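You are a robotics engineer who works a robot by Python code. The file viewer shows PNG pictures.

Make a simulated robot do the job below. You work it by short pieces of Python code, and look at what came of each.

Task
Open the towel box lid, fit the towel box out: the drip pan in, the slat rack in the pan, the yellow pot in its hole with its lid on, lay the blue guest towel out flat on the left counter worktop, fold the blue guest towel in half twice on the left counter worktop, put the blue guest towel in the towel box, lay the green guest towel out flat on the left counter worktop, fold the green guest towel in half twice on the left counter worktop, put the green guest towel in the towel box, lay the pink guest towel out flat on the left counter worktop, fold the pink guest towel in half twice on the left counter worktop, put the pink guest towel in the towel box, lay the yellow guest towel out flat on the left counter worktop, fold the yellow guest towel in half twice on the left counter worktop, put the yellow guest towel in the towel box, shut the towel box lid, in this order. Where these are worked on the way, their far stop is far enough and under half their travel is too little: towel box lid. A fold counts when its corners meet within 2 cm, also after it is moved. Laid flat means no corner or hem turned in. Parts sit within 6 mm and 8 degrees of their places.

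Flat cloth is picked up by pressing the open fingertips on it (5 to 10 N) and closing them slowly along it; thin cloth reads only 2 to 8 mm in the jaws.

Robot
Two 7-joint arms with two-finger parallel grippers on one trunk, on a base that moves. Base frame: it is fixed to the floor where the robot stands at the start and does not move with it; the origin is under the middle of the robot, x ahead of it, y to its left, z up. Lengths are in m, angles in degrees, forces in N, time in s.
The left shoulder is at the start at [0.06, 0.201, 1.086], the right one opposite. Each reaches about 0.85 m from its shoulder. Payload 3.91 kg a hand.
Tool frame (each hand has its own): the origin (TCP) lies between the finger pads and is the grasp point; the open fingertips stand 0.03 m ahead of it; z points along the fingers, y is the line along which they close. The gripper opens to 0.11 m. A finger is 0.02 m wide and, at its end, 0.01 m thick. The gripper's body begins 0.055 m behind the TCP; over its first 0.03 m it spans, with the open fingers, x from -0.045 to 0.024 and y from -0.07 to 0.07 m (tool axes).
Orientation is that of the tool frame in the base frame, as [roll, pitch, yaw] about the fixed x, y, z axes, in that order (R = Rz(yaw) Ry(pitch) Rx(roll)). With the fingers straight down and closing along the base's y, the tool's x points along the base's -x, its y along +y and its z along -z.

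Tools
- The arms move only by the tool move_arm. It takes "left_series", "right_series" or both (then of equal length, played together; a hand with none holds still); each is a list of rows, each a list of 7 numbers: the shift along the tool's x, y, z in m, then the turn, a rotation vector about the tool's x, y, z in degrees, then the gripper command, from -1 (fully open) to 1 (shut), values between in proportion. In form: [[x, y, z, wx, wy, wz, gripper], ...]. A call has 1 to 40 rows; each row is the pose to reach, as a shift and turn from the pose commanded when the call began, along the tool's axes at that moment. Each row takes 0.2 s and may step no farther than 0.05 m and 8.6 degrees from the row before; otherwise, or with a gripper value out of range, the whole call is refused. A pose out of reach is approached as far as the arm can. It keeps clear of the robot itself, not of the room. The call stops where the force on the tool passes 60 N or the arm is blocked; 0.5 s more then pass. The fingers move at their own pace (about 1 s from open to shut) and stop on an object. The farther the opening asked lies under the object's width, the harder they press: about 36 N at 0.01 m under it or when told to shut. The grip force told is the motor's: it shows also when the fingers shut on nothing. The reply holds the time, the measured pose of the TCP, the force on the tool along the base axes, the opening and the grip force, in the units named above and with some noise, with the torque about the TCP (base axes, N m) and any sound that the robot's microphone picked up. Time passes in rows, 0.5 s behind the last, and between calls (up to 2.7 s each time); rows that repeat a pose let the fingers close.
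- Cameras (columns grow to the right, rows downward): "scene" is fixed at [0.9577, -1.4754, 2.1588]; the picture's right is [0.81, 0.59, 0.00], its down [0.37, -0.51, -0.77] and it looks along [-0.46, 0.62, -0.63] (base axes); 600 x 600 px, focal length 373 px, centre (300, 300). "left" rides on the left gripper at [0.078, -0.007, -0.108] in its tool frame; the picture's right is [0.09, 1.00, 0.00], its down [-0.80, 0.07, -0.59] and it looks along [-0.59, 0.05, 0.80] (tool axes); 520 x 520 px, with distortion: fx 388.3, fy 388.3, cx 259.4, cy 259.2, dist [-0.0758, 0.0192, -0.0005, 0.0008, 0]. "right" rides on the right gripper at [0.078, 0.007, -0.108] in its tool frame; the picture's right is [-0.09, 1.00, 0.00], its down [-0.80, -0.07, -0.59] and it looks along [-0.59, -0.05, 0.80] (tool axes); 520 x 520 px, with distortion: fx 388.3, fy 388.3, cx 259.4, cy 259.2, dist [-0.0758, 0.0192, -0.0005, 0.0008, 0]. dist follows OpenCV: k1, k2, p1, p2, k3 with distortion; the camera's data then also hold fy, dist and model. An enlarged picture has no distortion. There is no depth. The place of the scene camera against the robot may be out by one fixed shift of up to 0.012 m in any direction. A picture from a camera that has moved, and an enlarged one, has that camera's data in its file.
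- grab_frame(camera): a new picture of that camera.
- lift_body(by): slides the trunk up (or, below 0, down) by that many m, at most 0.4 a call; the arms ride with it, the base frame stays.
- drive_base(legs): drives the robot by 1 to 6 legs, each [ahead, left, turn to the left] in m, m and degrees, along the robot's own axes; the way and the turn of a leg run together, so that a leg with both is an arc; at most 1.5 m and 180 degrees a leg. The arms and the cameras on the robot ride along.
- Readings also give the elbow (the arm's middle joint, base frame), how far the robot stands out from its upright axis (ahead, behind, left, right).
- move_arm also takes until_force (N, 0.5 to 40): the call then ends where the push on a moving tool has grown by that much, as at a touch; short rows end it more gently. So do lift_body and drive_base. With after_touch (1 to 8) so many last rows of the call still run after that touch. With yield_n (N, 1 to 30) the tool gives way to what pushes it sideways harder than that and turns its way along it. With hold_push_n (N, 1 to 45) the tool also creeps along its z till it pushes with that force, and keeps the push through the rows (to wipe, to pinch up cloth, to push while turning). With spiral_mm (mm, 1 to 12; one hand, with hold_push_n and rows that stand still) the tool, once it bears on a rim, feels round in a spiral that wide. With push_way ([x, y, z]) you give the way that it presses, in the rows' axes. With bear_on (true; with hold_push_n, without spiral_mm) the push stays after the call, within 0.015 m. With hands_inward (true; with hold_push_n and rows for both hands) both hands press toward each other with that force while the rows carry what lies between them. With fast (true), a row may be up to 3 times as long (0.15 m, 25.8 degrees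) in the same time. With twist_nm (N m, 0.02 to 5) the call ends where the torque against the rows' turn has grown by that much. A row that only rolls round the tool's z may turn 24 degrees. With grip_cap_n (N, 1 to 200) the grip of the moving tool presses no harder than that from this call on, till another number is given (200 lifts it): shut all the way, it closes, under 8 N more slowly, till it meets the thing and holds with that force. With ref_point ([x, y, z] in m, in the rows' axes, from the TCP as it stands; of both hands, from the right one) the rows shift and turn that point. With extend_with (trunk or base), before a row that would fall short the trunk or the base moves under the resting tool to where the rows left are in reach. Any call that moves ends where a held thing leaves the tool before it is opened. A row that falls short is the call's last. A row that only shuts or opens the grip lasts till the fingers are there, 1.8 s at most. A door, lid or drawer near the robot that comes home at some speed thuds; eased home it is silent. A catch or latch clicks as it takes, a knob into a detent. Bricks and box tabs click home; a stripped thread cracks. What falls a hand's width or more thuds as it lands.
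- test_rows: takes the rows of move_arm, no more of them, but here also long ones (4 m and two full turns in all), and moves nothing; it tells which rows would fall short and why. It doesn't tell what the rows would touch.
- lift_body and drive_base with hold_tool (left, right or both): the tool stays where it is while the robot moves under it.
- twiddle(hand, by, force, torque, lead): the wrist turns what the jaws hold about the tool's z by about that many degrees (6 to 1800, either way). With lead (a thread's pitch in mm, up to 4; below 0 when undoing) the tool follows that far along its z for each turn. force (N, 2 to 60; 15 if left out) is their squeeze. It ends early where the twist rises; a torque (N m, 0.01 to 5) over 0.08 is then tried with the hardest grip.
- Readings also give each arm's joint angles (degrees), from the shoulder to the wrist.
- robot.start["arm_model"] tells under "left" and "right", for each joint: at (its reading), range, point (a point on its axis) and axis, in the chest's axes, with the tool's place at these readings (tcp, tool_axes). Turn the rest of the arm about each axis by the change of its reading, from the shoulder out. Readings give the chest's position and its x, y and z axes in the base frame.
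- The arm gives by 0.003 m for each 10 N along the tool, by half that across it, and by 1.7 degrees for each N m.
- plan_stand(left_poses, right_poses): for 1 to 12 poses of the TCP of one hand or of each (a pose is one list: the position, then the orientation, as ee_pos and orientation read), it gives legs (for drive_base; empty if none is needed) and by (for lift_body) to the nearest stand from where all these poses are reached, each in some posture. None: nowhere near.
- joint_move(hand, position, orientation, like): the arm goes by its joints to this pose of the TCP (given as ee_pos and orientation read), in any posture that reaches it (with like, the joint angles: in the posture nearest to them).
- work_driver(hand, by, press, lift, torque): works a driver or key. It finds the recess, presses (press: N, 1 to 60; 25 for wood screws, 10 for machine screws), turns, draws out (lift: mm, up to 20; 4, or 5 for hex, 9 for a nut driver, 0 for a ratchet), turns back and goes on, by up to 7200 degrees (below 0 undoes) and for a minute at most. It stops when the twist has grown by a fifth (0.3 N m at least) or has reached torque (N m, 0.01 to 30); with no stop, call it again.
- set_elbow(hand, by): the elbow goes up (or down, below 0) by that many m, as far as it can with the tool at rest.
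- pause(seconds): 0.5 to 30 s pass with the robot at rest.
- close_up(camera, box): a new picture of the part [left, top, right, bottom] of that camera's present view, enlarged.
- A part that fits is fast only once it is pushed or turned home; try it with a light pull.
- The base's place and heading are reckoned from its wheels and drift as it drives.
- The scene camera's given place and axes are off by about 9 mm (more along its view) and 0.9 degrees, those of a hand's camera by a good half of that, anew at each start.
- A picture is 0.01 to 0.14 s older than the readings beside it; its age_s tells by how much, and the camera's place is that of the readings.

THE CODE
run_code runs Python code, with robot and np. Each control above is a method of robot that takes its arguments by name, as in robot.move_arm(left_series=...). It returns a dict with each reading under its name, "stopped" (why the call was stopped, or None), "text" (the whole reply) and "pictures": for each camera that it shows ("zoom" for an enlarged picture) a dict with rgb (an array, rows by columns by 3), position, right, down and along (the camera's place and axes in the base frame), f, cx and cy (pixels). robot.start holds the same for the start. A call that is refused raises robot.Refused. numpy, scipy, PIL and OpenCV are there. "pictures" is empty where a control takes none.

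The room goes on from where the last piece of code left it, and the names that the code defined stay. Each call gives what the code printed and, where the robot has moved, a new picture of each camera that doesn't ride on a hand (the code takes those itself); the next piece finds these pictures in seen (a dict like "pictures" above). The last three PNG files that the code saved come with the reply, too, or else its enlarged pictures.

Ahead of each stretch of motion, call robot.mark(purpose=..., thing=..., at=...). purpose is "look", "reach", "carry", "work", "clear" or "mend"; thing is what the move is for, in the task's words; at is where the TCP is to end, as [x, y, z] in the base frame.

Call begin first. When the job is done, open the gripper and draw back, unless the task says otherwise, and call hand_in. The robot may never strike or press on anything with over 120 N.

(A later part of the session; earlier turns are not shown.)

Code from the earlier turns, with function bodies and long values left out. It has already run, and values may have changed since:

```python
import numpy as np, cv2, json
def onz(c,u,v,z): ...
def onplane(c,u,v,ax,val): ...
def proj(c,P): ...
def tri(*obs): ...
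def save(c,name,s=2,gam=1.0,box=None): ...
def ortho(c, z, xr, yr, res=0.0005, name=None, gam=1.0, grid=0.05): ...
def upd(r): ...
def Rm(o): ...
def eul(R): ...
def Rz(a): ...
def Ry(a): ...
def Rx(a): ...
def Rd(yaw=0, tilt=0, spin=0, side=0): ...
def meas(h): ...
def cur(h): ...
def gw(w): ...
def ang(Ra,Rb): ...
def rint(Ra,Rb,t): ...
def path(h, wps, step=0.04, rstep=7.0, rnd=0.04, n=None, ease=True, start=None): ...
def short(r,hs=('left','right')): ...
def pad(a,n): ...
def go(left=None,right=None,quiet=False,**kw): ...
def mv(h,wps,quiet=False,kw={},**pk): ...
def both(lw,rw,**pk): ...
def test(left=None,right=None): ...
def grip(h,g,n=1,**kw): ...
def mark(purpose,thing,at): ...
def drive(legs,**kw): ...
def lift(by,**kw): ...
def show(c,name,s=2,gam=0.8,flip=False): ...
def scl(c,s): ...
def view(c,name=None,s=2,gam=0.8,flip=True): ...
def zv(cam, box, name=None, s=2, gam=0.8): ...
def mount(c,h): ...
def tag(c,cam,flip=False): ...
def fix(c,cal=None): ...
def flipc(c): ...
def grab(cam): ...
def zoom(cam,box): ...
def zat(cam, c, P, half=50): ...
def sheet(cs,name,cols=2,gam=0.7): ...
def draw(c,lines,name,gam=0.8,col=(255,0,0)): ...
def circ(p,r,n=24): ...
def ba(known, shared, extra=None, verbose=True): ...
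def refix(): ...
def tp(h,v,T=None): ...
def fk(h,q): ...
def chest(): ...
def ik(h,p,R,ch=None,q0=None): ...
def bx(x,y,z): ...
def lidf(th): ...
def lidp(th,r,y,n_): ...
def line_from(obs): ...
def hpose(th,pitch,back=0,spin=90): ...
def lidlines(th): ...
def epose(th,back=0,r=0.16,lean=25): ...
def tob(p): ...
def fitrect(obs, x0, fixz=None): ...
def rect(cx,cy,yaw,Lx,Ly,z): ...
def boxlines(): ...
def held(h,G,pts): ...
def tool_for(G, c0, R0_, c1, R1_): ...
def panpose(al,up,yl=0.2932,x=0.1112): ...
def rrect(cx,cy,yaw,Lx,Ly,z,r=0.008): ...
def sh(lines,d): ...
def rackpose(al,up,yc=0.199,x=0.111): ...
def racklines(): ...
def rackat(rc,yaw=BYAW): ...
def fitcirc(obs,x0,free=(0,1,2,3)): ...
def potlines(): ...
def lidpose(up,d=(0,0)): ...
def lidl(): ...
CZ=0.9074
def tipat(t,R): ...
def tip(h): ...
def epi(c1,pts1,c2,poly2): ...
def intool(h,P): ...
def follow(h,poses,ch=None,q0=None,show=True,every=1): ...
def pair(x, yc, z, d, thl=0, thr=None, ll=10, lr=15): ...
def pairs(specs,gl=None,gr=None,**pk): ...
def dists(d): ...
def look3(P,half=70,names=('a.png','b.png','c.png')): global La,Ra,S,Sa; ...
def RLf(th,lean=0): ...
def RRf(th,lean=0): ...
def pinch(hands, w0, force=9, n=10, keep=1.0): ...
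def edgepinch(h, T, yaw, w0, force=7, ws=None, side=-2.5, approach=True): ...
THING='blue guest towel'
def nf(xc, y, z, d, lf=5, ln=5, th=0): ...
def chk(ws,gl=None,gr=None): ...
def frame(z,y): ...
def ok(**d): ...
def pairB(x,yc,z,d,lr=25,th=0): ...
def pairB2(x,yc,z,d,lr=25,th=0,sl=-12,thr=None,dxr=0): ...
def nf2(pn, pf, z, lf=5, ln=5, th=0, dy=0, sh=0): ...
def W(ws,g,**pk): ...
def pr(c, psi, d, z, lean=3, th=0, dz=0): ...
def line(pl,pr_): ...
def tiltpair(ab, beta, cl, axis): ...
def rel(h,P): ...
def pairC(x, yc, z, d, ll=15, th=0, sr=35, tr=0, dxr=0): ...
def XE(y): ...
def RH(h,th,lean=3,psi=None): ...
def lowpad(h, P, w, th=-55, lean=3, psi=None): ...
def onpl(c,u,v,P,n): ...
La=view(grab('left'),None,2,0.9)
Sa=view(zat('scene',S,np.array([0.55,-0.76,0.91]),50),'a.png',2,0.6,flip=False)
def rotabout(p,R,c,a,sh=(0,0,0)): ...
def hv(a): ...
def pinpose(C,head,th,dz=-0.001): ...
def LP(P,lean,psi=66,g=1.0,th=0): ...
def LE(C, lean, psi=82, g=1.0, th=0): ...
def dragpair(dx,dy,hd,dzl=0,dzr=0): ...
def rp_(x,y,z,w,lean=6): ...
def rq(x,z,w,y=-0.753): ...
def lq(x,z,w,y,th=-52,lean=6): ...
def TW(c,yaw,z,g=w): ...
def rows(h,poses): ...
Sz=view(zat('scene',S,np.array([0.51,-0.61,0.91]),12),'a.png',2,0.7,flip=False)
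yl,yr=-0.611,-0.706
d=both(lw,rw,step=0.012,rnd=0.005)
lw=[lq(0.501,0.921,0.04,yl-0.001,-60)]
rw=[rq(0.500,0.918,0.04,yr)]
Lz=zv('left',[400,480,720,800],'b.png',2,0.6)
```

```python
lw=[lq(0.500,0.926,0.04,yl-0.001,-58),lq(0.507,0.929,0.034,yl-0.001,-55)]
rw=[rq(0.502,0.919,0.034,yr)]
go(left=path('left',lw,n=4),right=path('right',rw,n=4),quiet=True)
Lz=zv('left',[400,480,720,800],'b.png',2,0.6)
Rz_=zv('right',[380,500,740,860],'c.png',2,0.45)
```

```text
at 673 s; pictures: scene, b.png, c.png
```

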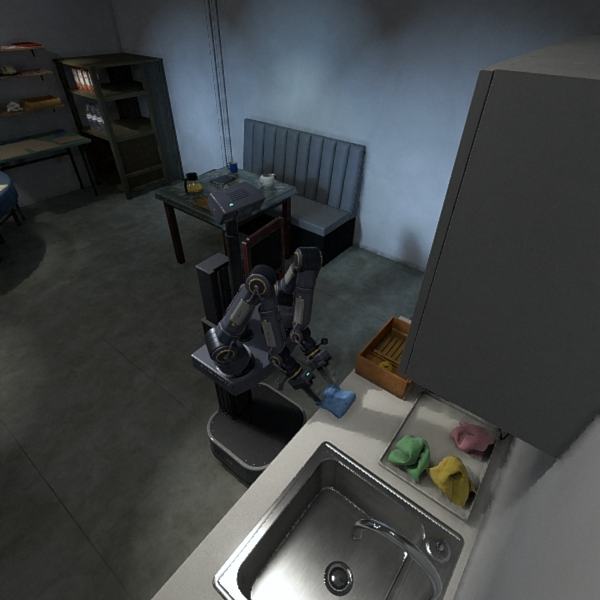

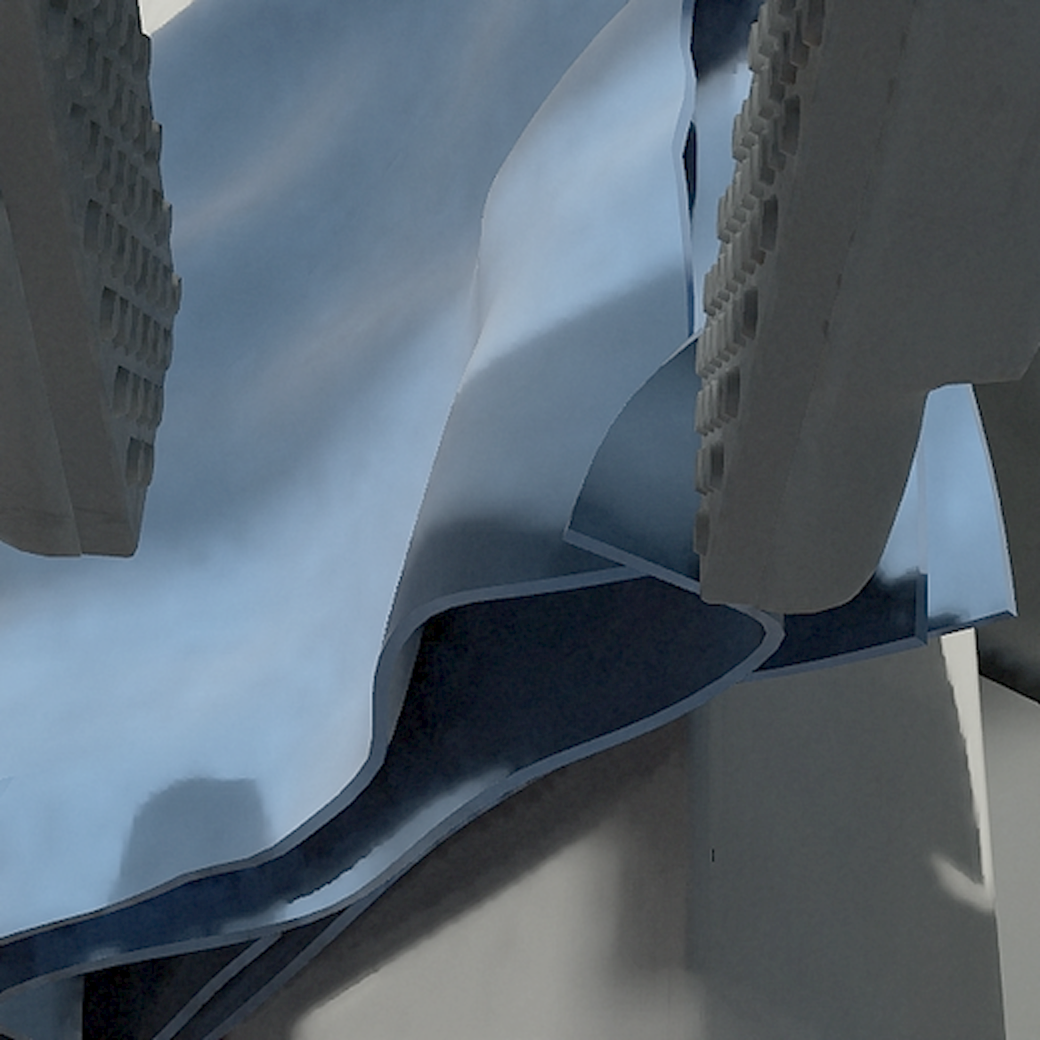

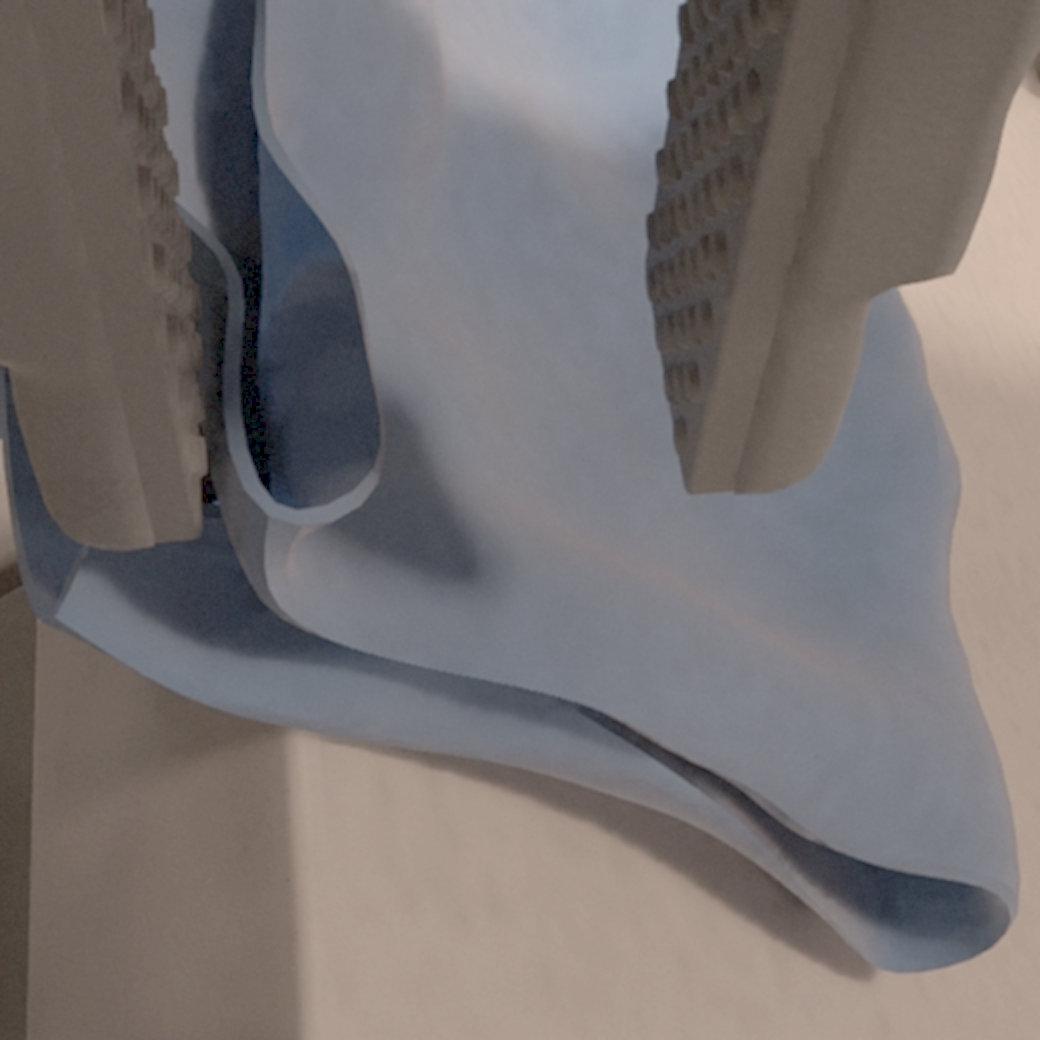

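```python
def ony(c,u,v,y): return onpl(c,u,v,np.array([0,y,0]),np.array([0,1,0]))
for n,uv,y in [('Broot',(783,630),-0.602),('Btip',(566,535),-0.602),('A',(650,572),-0.607),('C',(920,640),-0.607),('D',(1015,612),-0.611)]:
    print(n,ony(Lz,*uv,y))
look3(np.array([0.54,-0.66,0.92]),40)
```

```text
Broot [ 0.5064 -0.602   0.9218]
Btip [ 0.5071 -0.602   0.9382]
A [ 0.5124 -0.607   0.9273]
C [ 0.5071 -0.607   0.909 ]
D [ 0.5048 -0.611   0.902 ]
at 673 s; pictures: a.png, b.png, c.png
```

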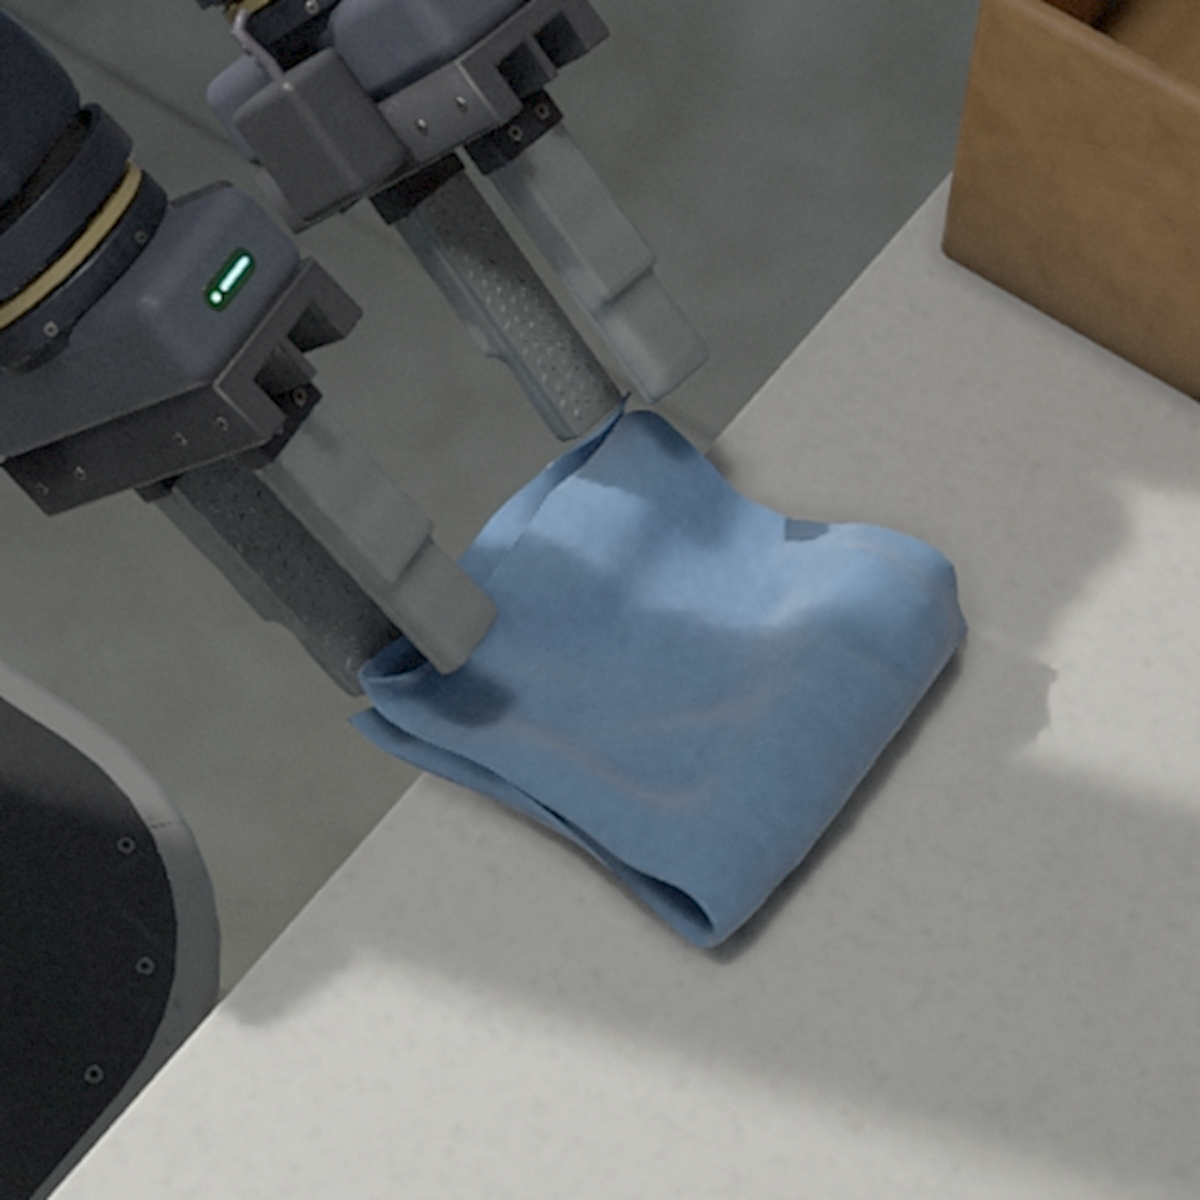

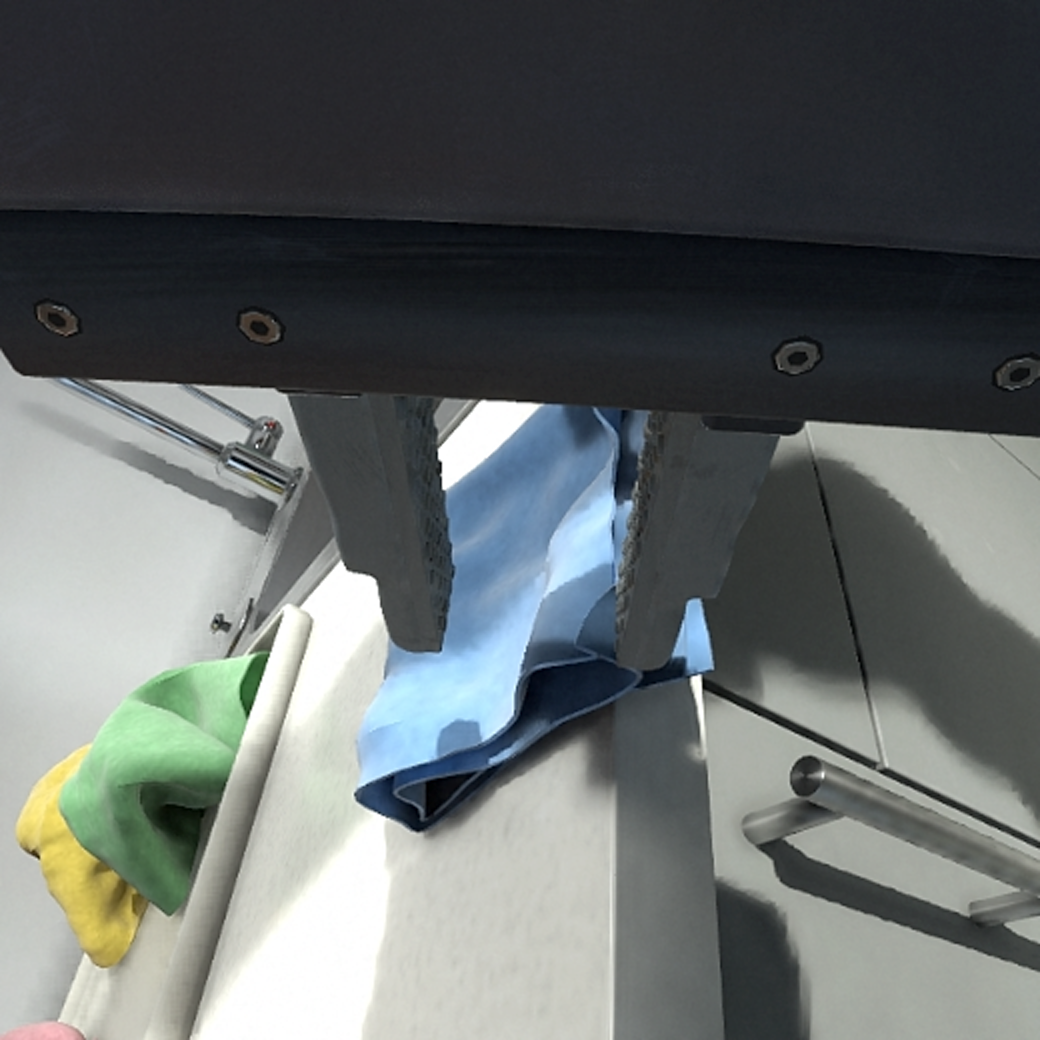

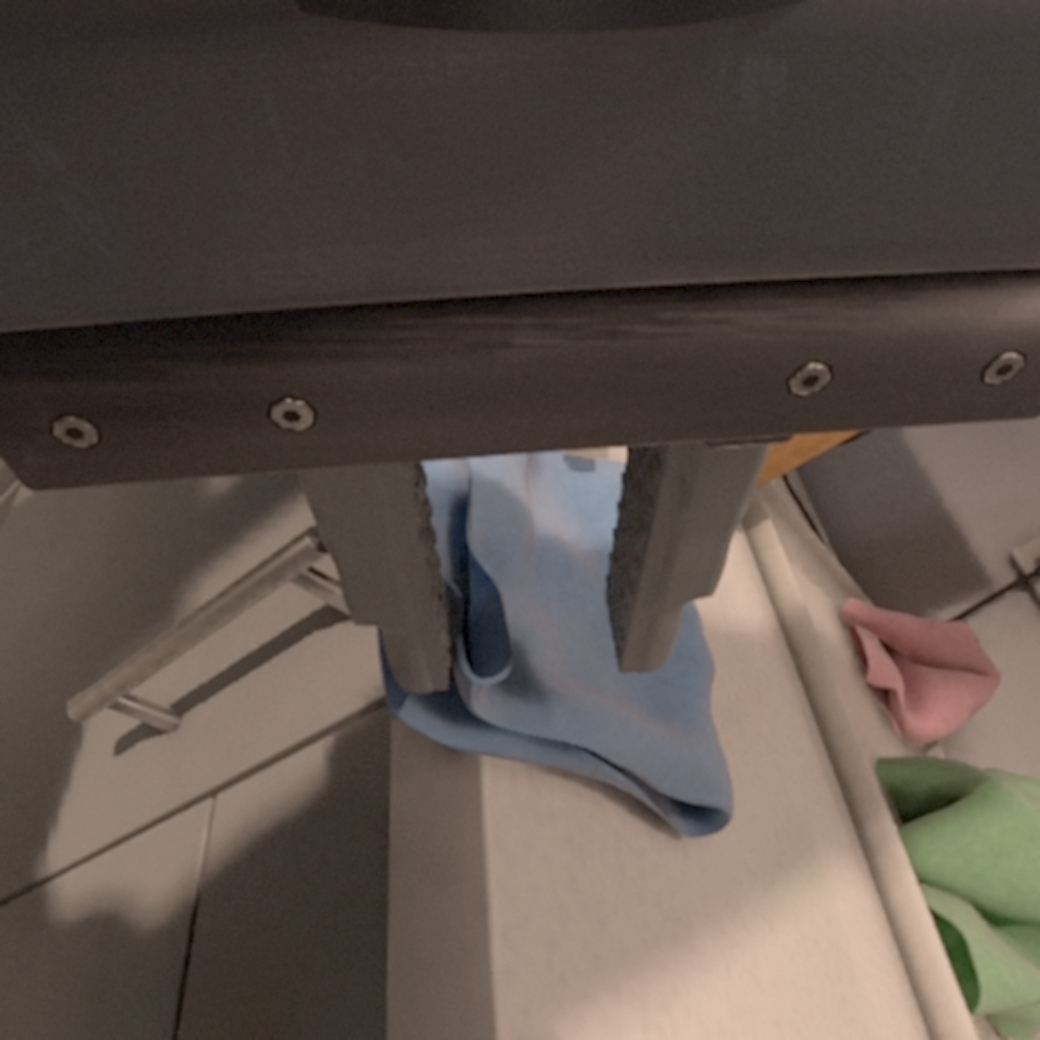

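```python
Lw=zv('left',[330,640,570,880],'b.png',2,0.7)
for n,uv in [('outer up',(355,795)),('outer low',(420,830)),('inner up',(395,783)),('inner low',(430,820))]:
    print(n,ony(La,*uv,-0.603),ony(La,*uv,-0.608))
print(tri((La,355,795),(Sa,955,570)),tri((La,420,830),(Sa,966,635)))
```

```text
outer up [ 0.5995 -0.603   0.9393] [ 0.6103 -0.608   0.9351]
outer low [ 0.6074 -0.603   0.9147] [ 0.6186 -0.608   0.9091]
inner up [ 0.5855 -0.603   0.9347] [ 0.5955 -0.608   0.9302]
inner low [ 0.5993 -0.603   0.9162] [ 0.6101 -0.608   0.9106]
(array([ 0.6135, -0.6088,  0.9342]), [0.0007, 0.0007]) (array([ 0.6191, -0.6076,  0.9093]), [0.0007, 0.0007])
at 673 s; pictures: b.png
```

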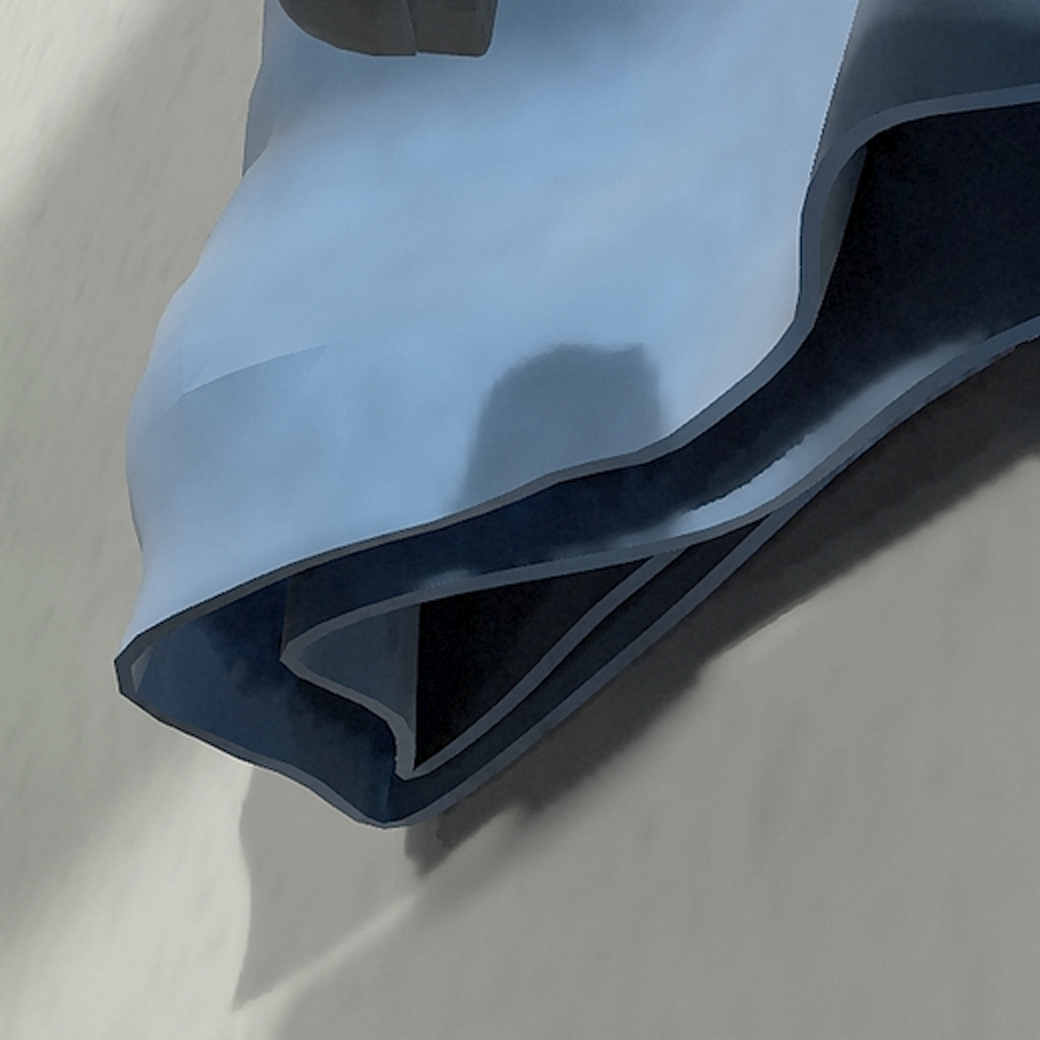

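```python
yl=-0.611
lp=path('left',[lq(0.502,0.919,0.034,yl,-55)],n=3)+[lq(0.502,0.919,w,yl,-55) for w in (0.024,0.012,0,0,0,0)]
rp=[rq(0.502,0.919,0.034,yr)]*3+[rq(0.502,0.919,w,yr) for w in (0.024,0.012,0,0,0,0)]
mark('work',THING,lp[-1][0]); go(left=lp,right=rp)
Lz=zv('left',[400,480,720,800],'b.png',2,0.6)
Rz_=zv('right',[380,500,740,860],'c.png',2,0.45)
```

```text
t=675.0 stop=None
 l p=[0.4775, -0.606, 0.9351] o=[124.4, 3.2, 82.8] F=[0.2, 0.2, -0.1] M=[0.01, 0.0, -0.03] w=0.0011 gf=36.1 q=[-44.1, 49.0, -8.0, 134.3, -139.5, 53.7, 77.5]
 r p=[0.478, -0.7075, 0.9385] o=[-128.2, 3.5, -88.2] F=[0.9, 0.5, -0.4] M=[-0.06, 0.05, -0.07] w=0.0018 gf=35.9 q=[-58.7, 49.2, -39.5, 139.6, 13.3, -40.3, -74.3]
  >> left joints allow a turn about the tool's z of: [60.0, -160.0] | right joints allow a turn about the tool's z of: [150.0, -80.0]
at 675 s; pictures: scene, b.png, c.png
```

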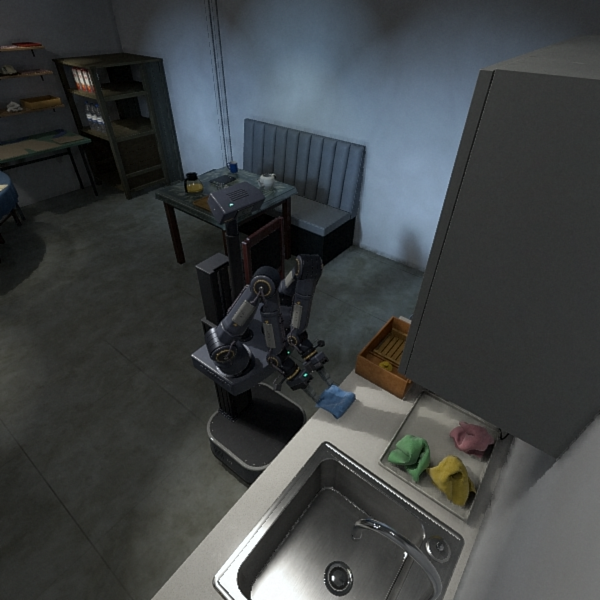

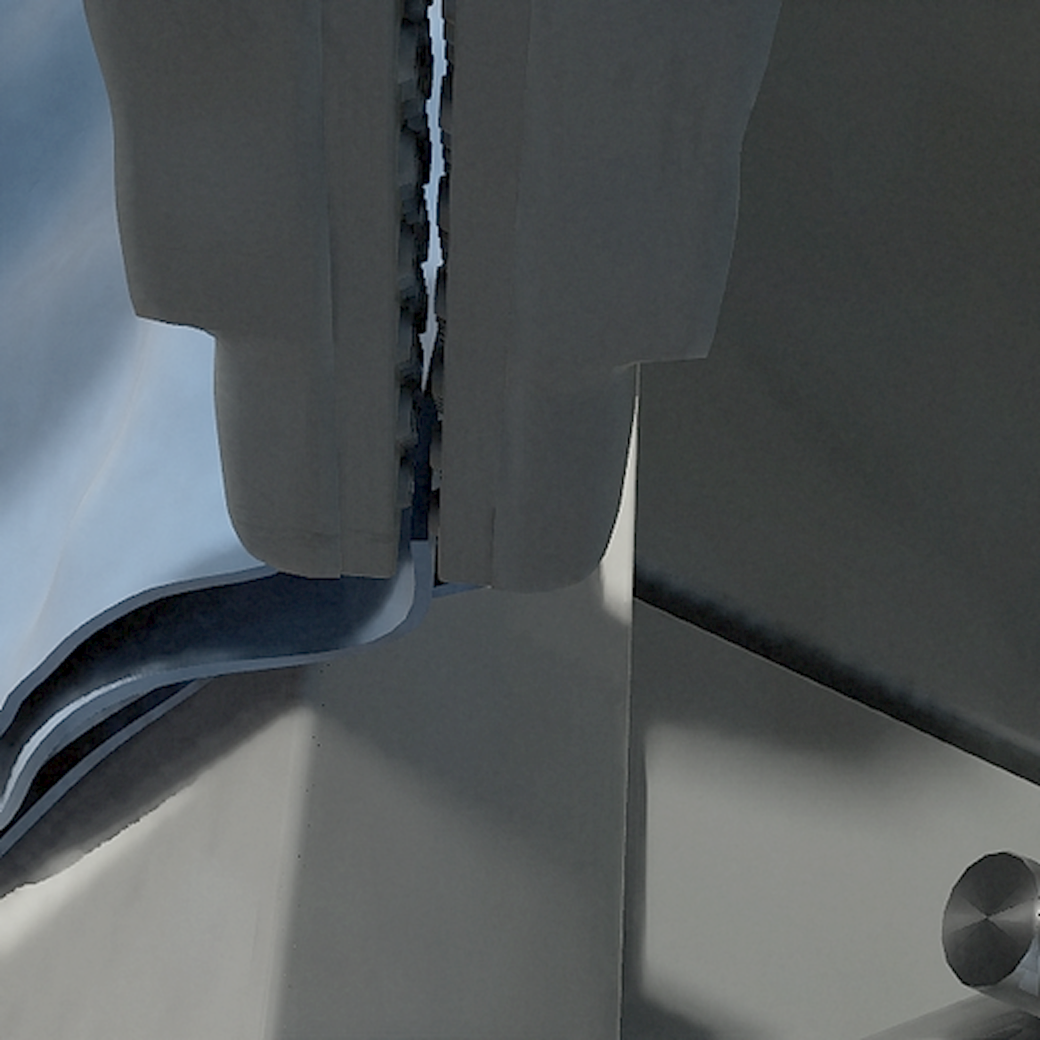

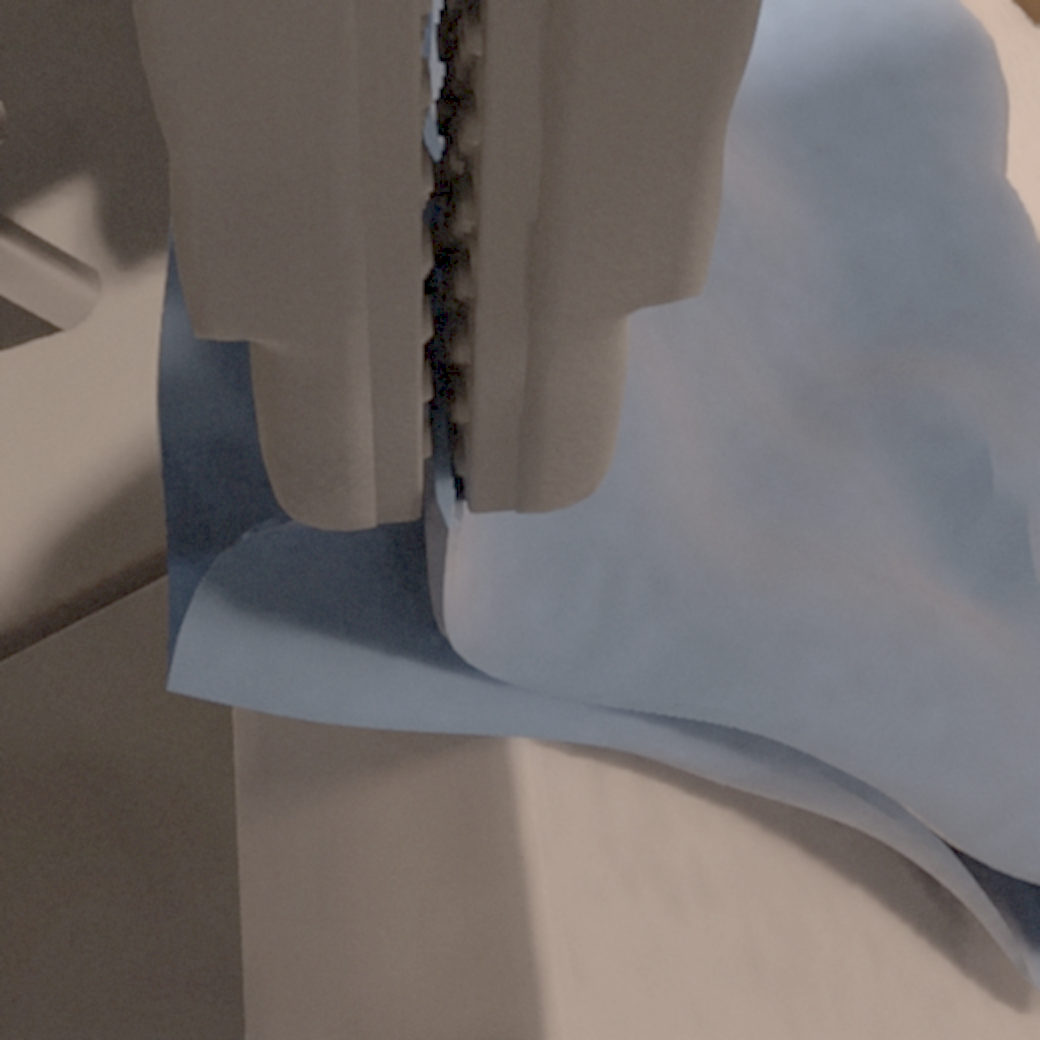

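```python
lw=[lq(0.511,0.940,0,yl-0.002,-55),lq(0.520,0.938,0,yl-0.005,-55),lq(0.514,0.9235,0,yl-0.005,-55)]
rw=[rq(0.508,0.938,0,yr-0.001),rq(0.513,0.936,0,yr-0.002),rq(0.507,0.921,0,yr-0.002)]
d=both(lw,rw,step=0.008,rnd=0.004)
mark('work',THING,lw[-1][0]); go(**d)
look3(np.array([0.54,-0.66,0.92]),40)
Lz=zv('left',[330,560,650,880],'b.png',2,0.6)
```

```text
t=677.1 stop=None
 l p=[0.4902, -0.6113, 0.9396] o=[124.4, 3.2, 82.8] F=[0.1, 0.1, 0.2] M=[0.01, 0.01, -0.01] w=0.0011 gf=36.1 q=[-44.2, 48.6, -9.0, 131.9, -139.0, 51.1, 75.8]
 r p=[0.4828, -0.7098, 0.9401] o=[-128.2, 3.5, -88.2] F=[1.2, 0.5, -0.3] M=[-0.05, 0.07, -0.05] w=0.0018 gf=36.3 q=[-57.9, 48.8, -39.8, 139.0, 12.4, -39.8, -74.5]
  >> left joints allow a turn about the tool's z of: [70.0, -160.0] | right joints allow a turn about the tool's z of: [150.0, -90.0]
at 677 s; pictures: scene, a.png, c.png, b.png
```

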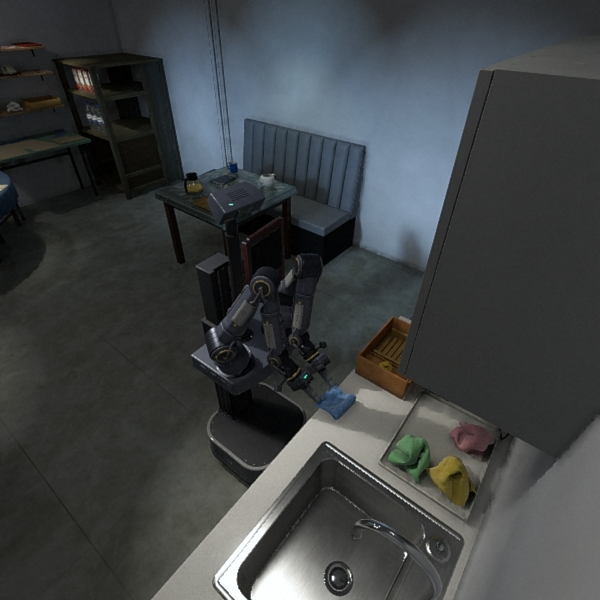

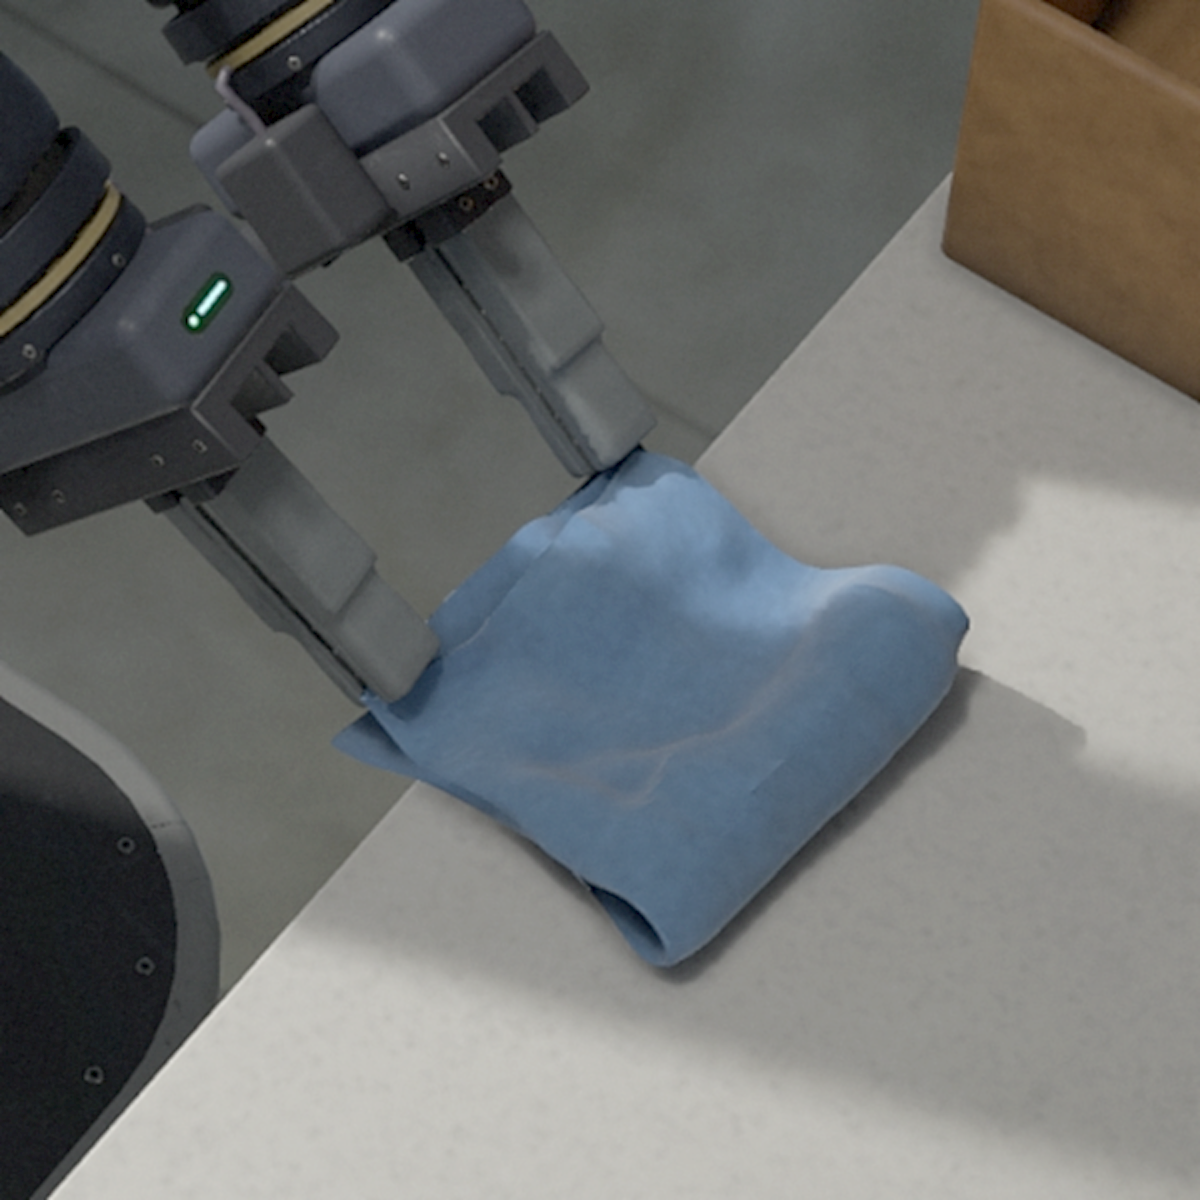

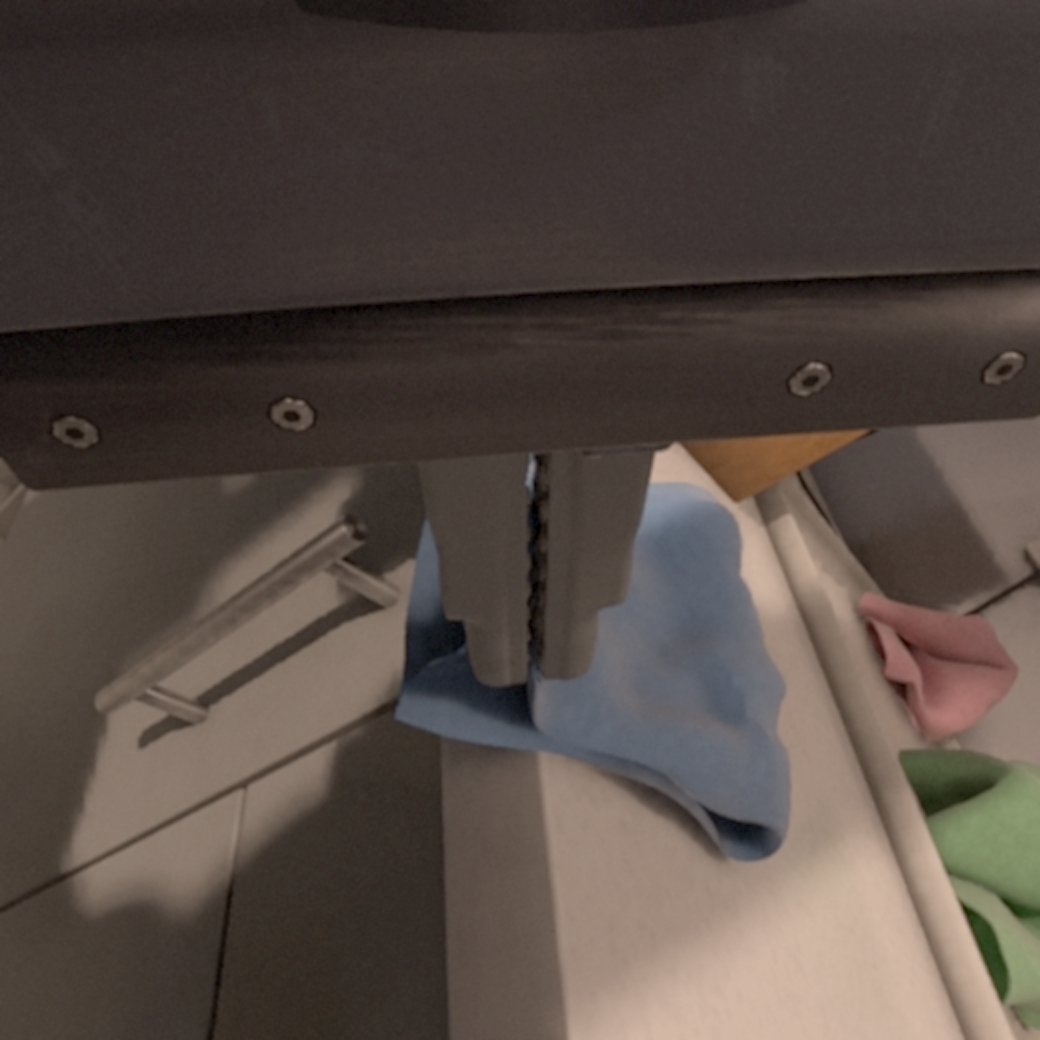

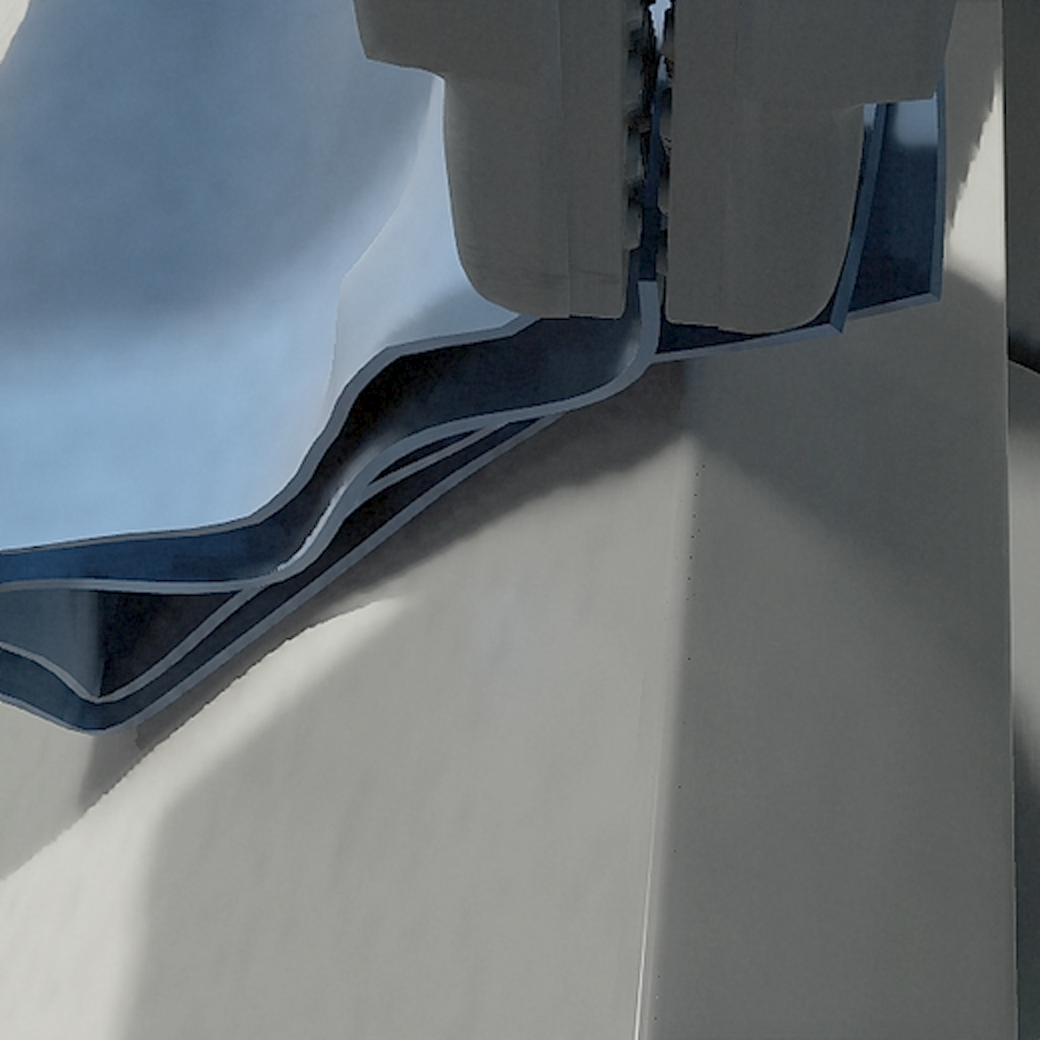

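```python
for n,uv,y in [('Btip',(648,285),-0.606),('C',(840,330),-0.610),('D',(938,296),-0.614)]: print(n,ony(Lz,*uv,y))
def RP(P,lean=3,th=0,g=1.0,psi=None):
    R=RH('right',th,lean,psi); return (tipat(P,R),R,g)
r0=rq(0.507,0.920,0.016,yr-0.002)
rw=[rq(0.485,0.930,0.02,yr-0.004),RP([0.50,-0.715,0.975],8,-30,gw(0.012)),RP([0.562,-0.665,0.96],22,5),RP([0.560,-0.645,0.935],22,5)]
rp=[r0]*3+path('right',rw,start=r0,step=0.025,rstep=7,rnd=0.015)
if ok(right=rp):
    mark('work',THING,rw[-1][0]); go(right=rp,quiet=True)
    go(right=path('right',[RP([0.560,-0.640,CZ+0.005],22,5)],n=6),until_force=2.5); print(tip('right'))
    look3(np.array([0.54,-0.66,0.92]),40)
```

```text
Btip [ 0.512  -0.606   0.9248]
C [ 0.5128 -0.61    0.9091]
D [ 0.5102 -0.614   0.903 ]
every row is in reach
t=682.5 stop=stopped in row 6 (right hand): the force on the tool changed by as much as was asked; the commanded pose now lies on the row's line, as far along as the tool got
 r p=[0.5625, -0.6522, 0.9442] o=[174.6, 21.5, -94.9] F=[0.0, 0.2, 0.9] M=[0.0, 0.02, 0.02] w=0.0000 gf=27.7 q=[-29.6, 50.0, -25.0, 86.6, 27.0, 53.4, -92.8]
  >> right joints allow a turn about the tool's z of: [230.0, -140.0] | stopped in row 6 (right hand): the force on the tool changed by as much as was asked; the commanded pose now lies on the row's line, as far along as the tool got
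[ 0.5606 -0.6411  0.9164]
at 683 s; pictures: scene, a.png, b.png, c.png
```

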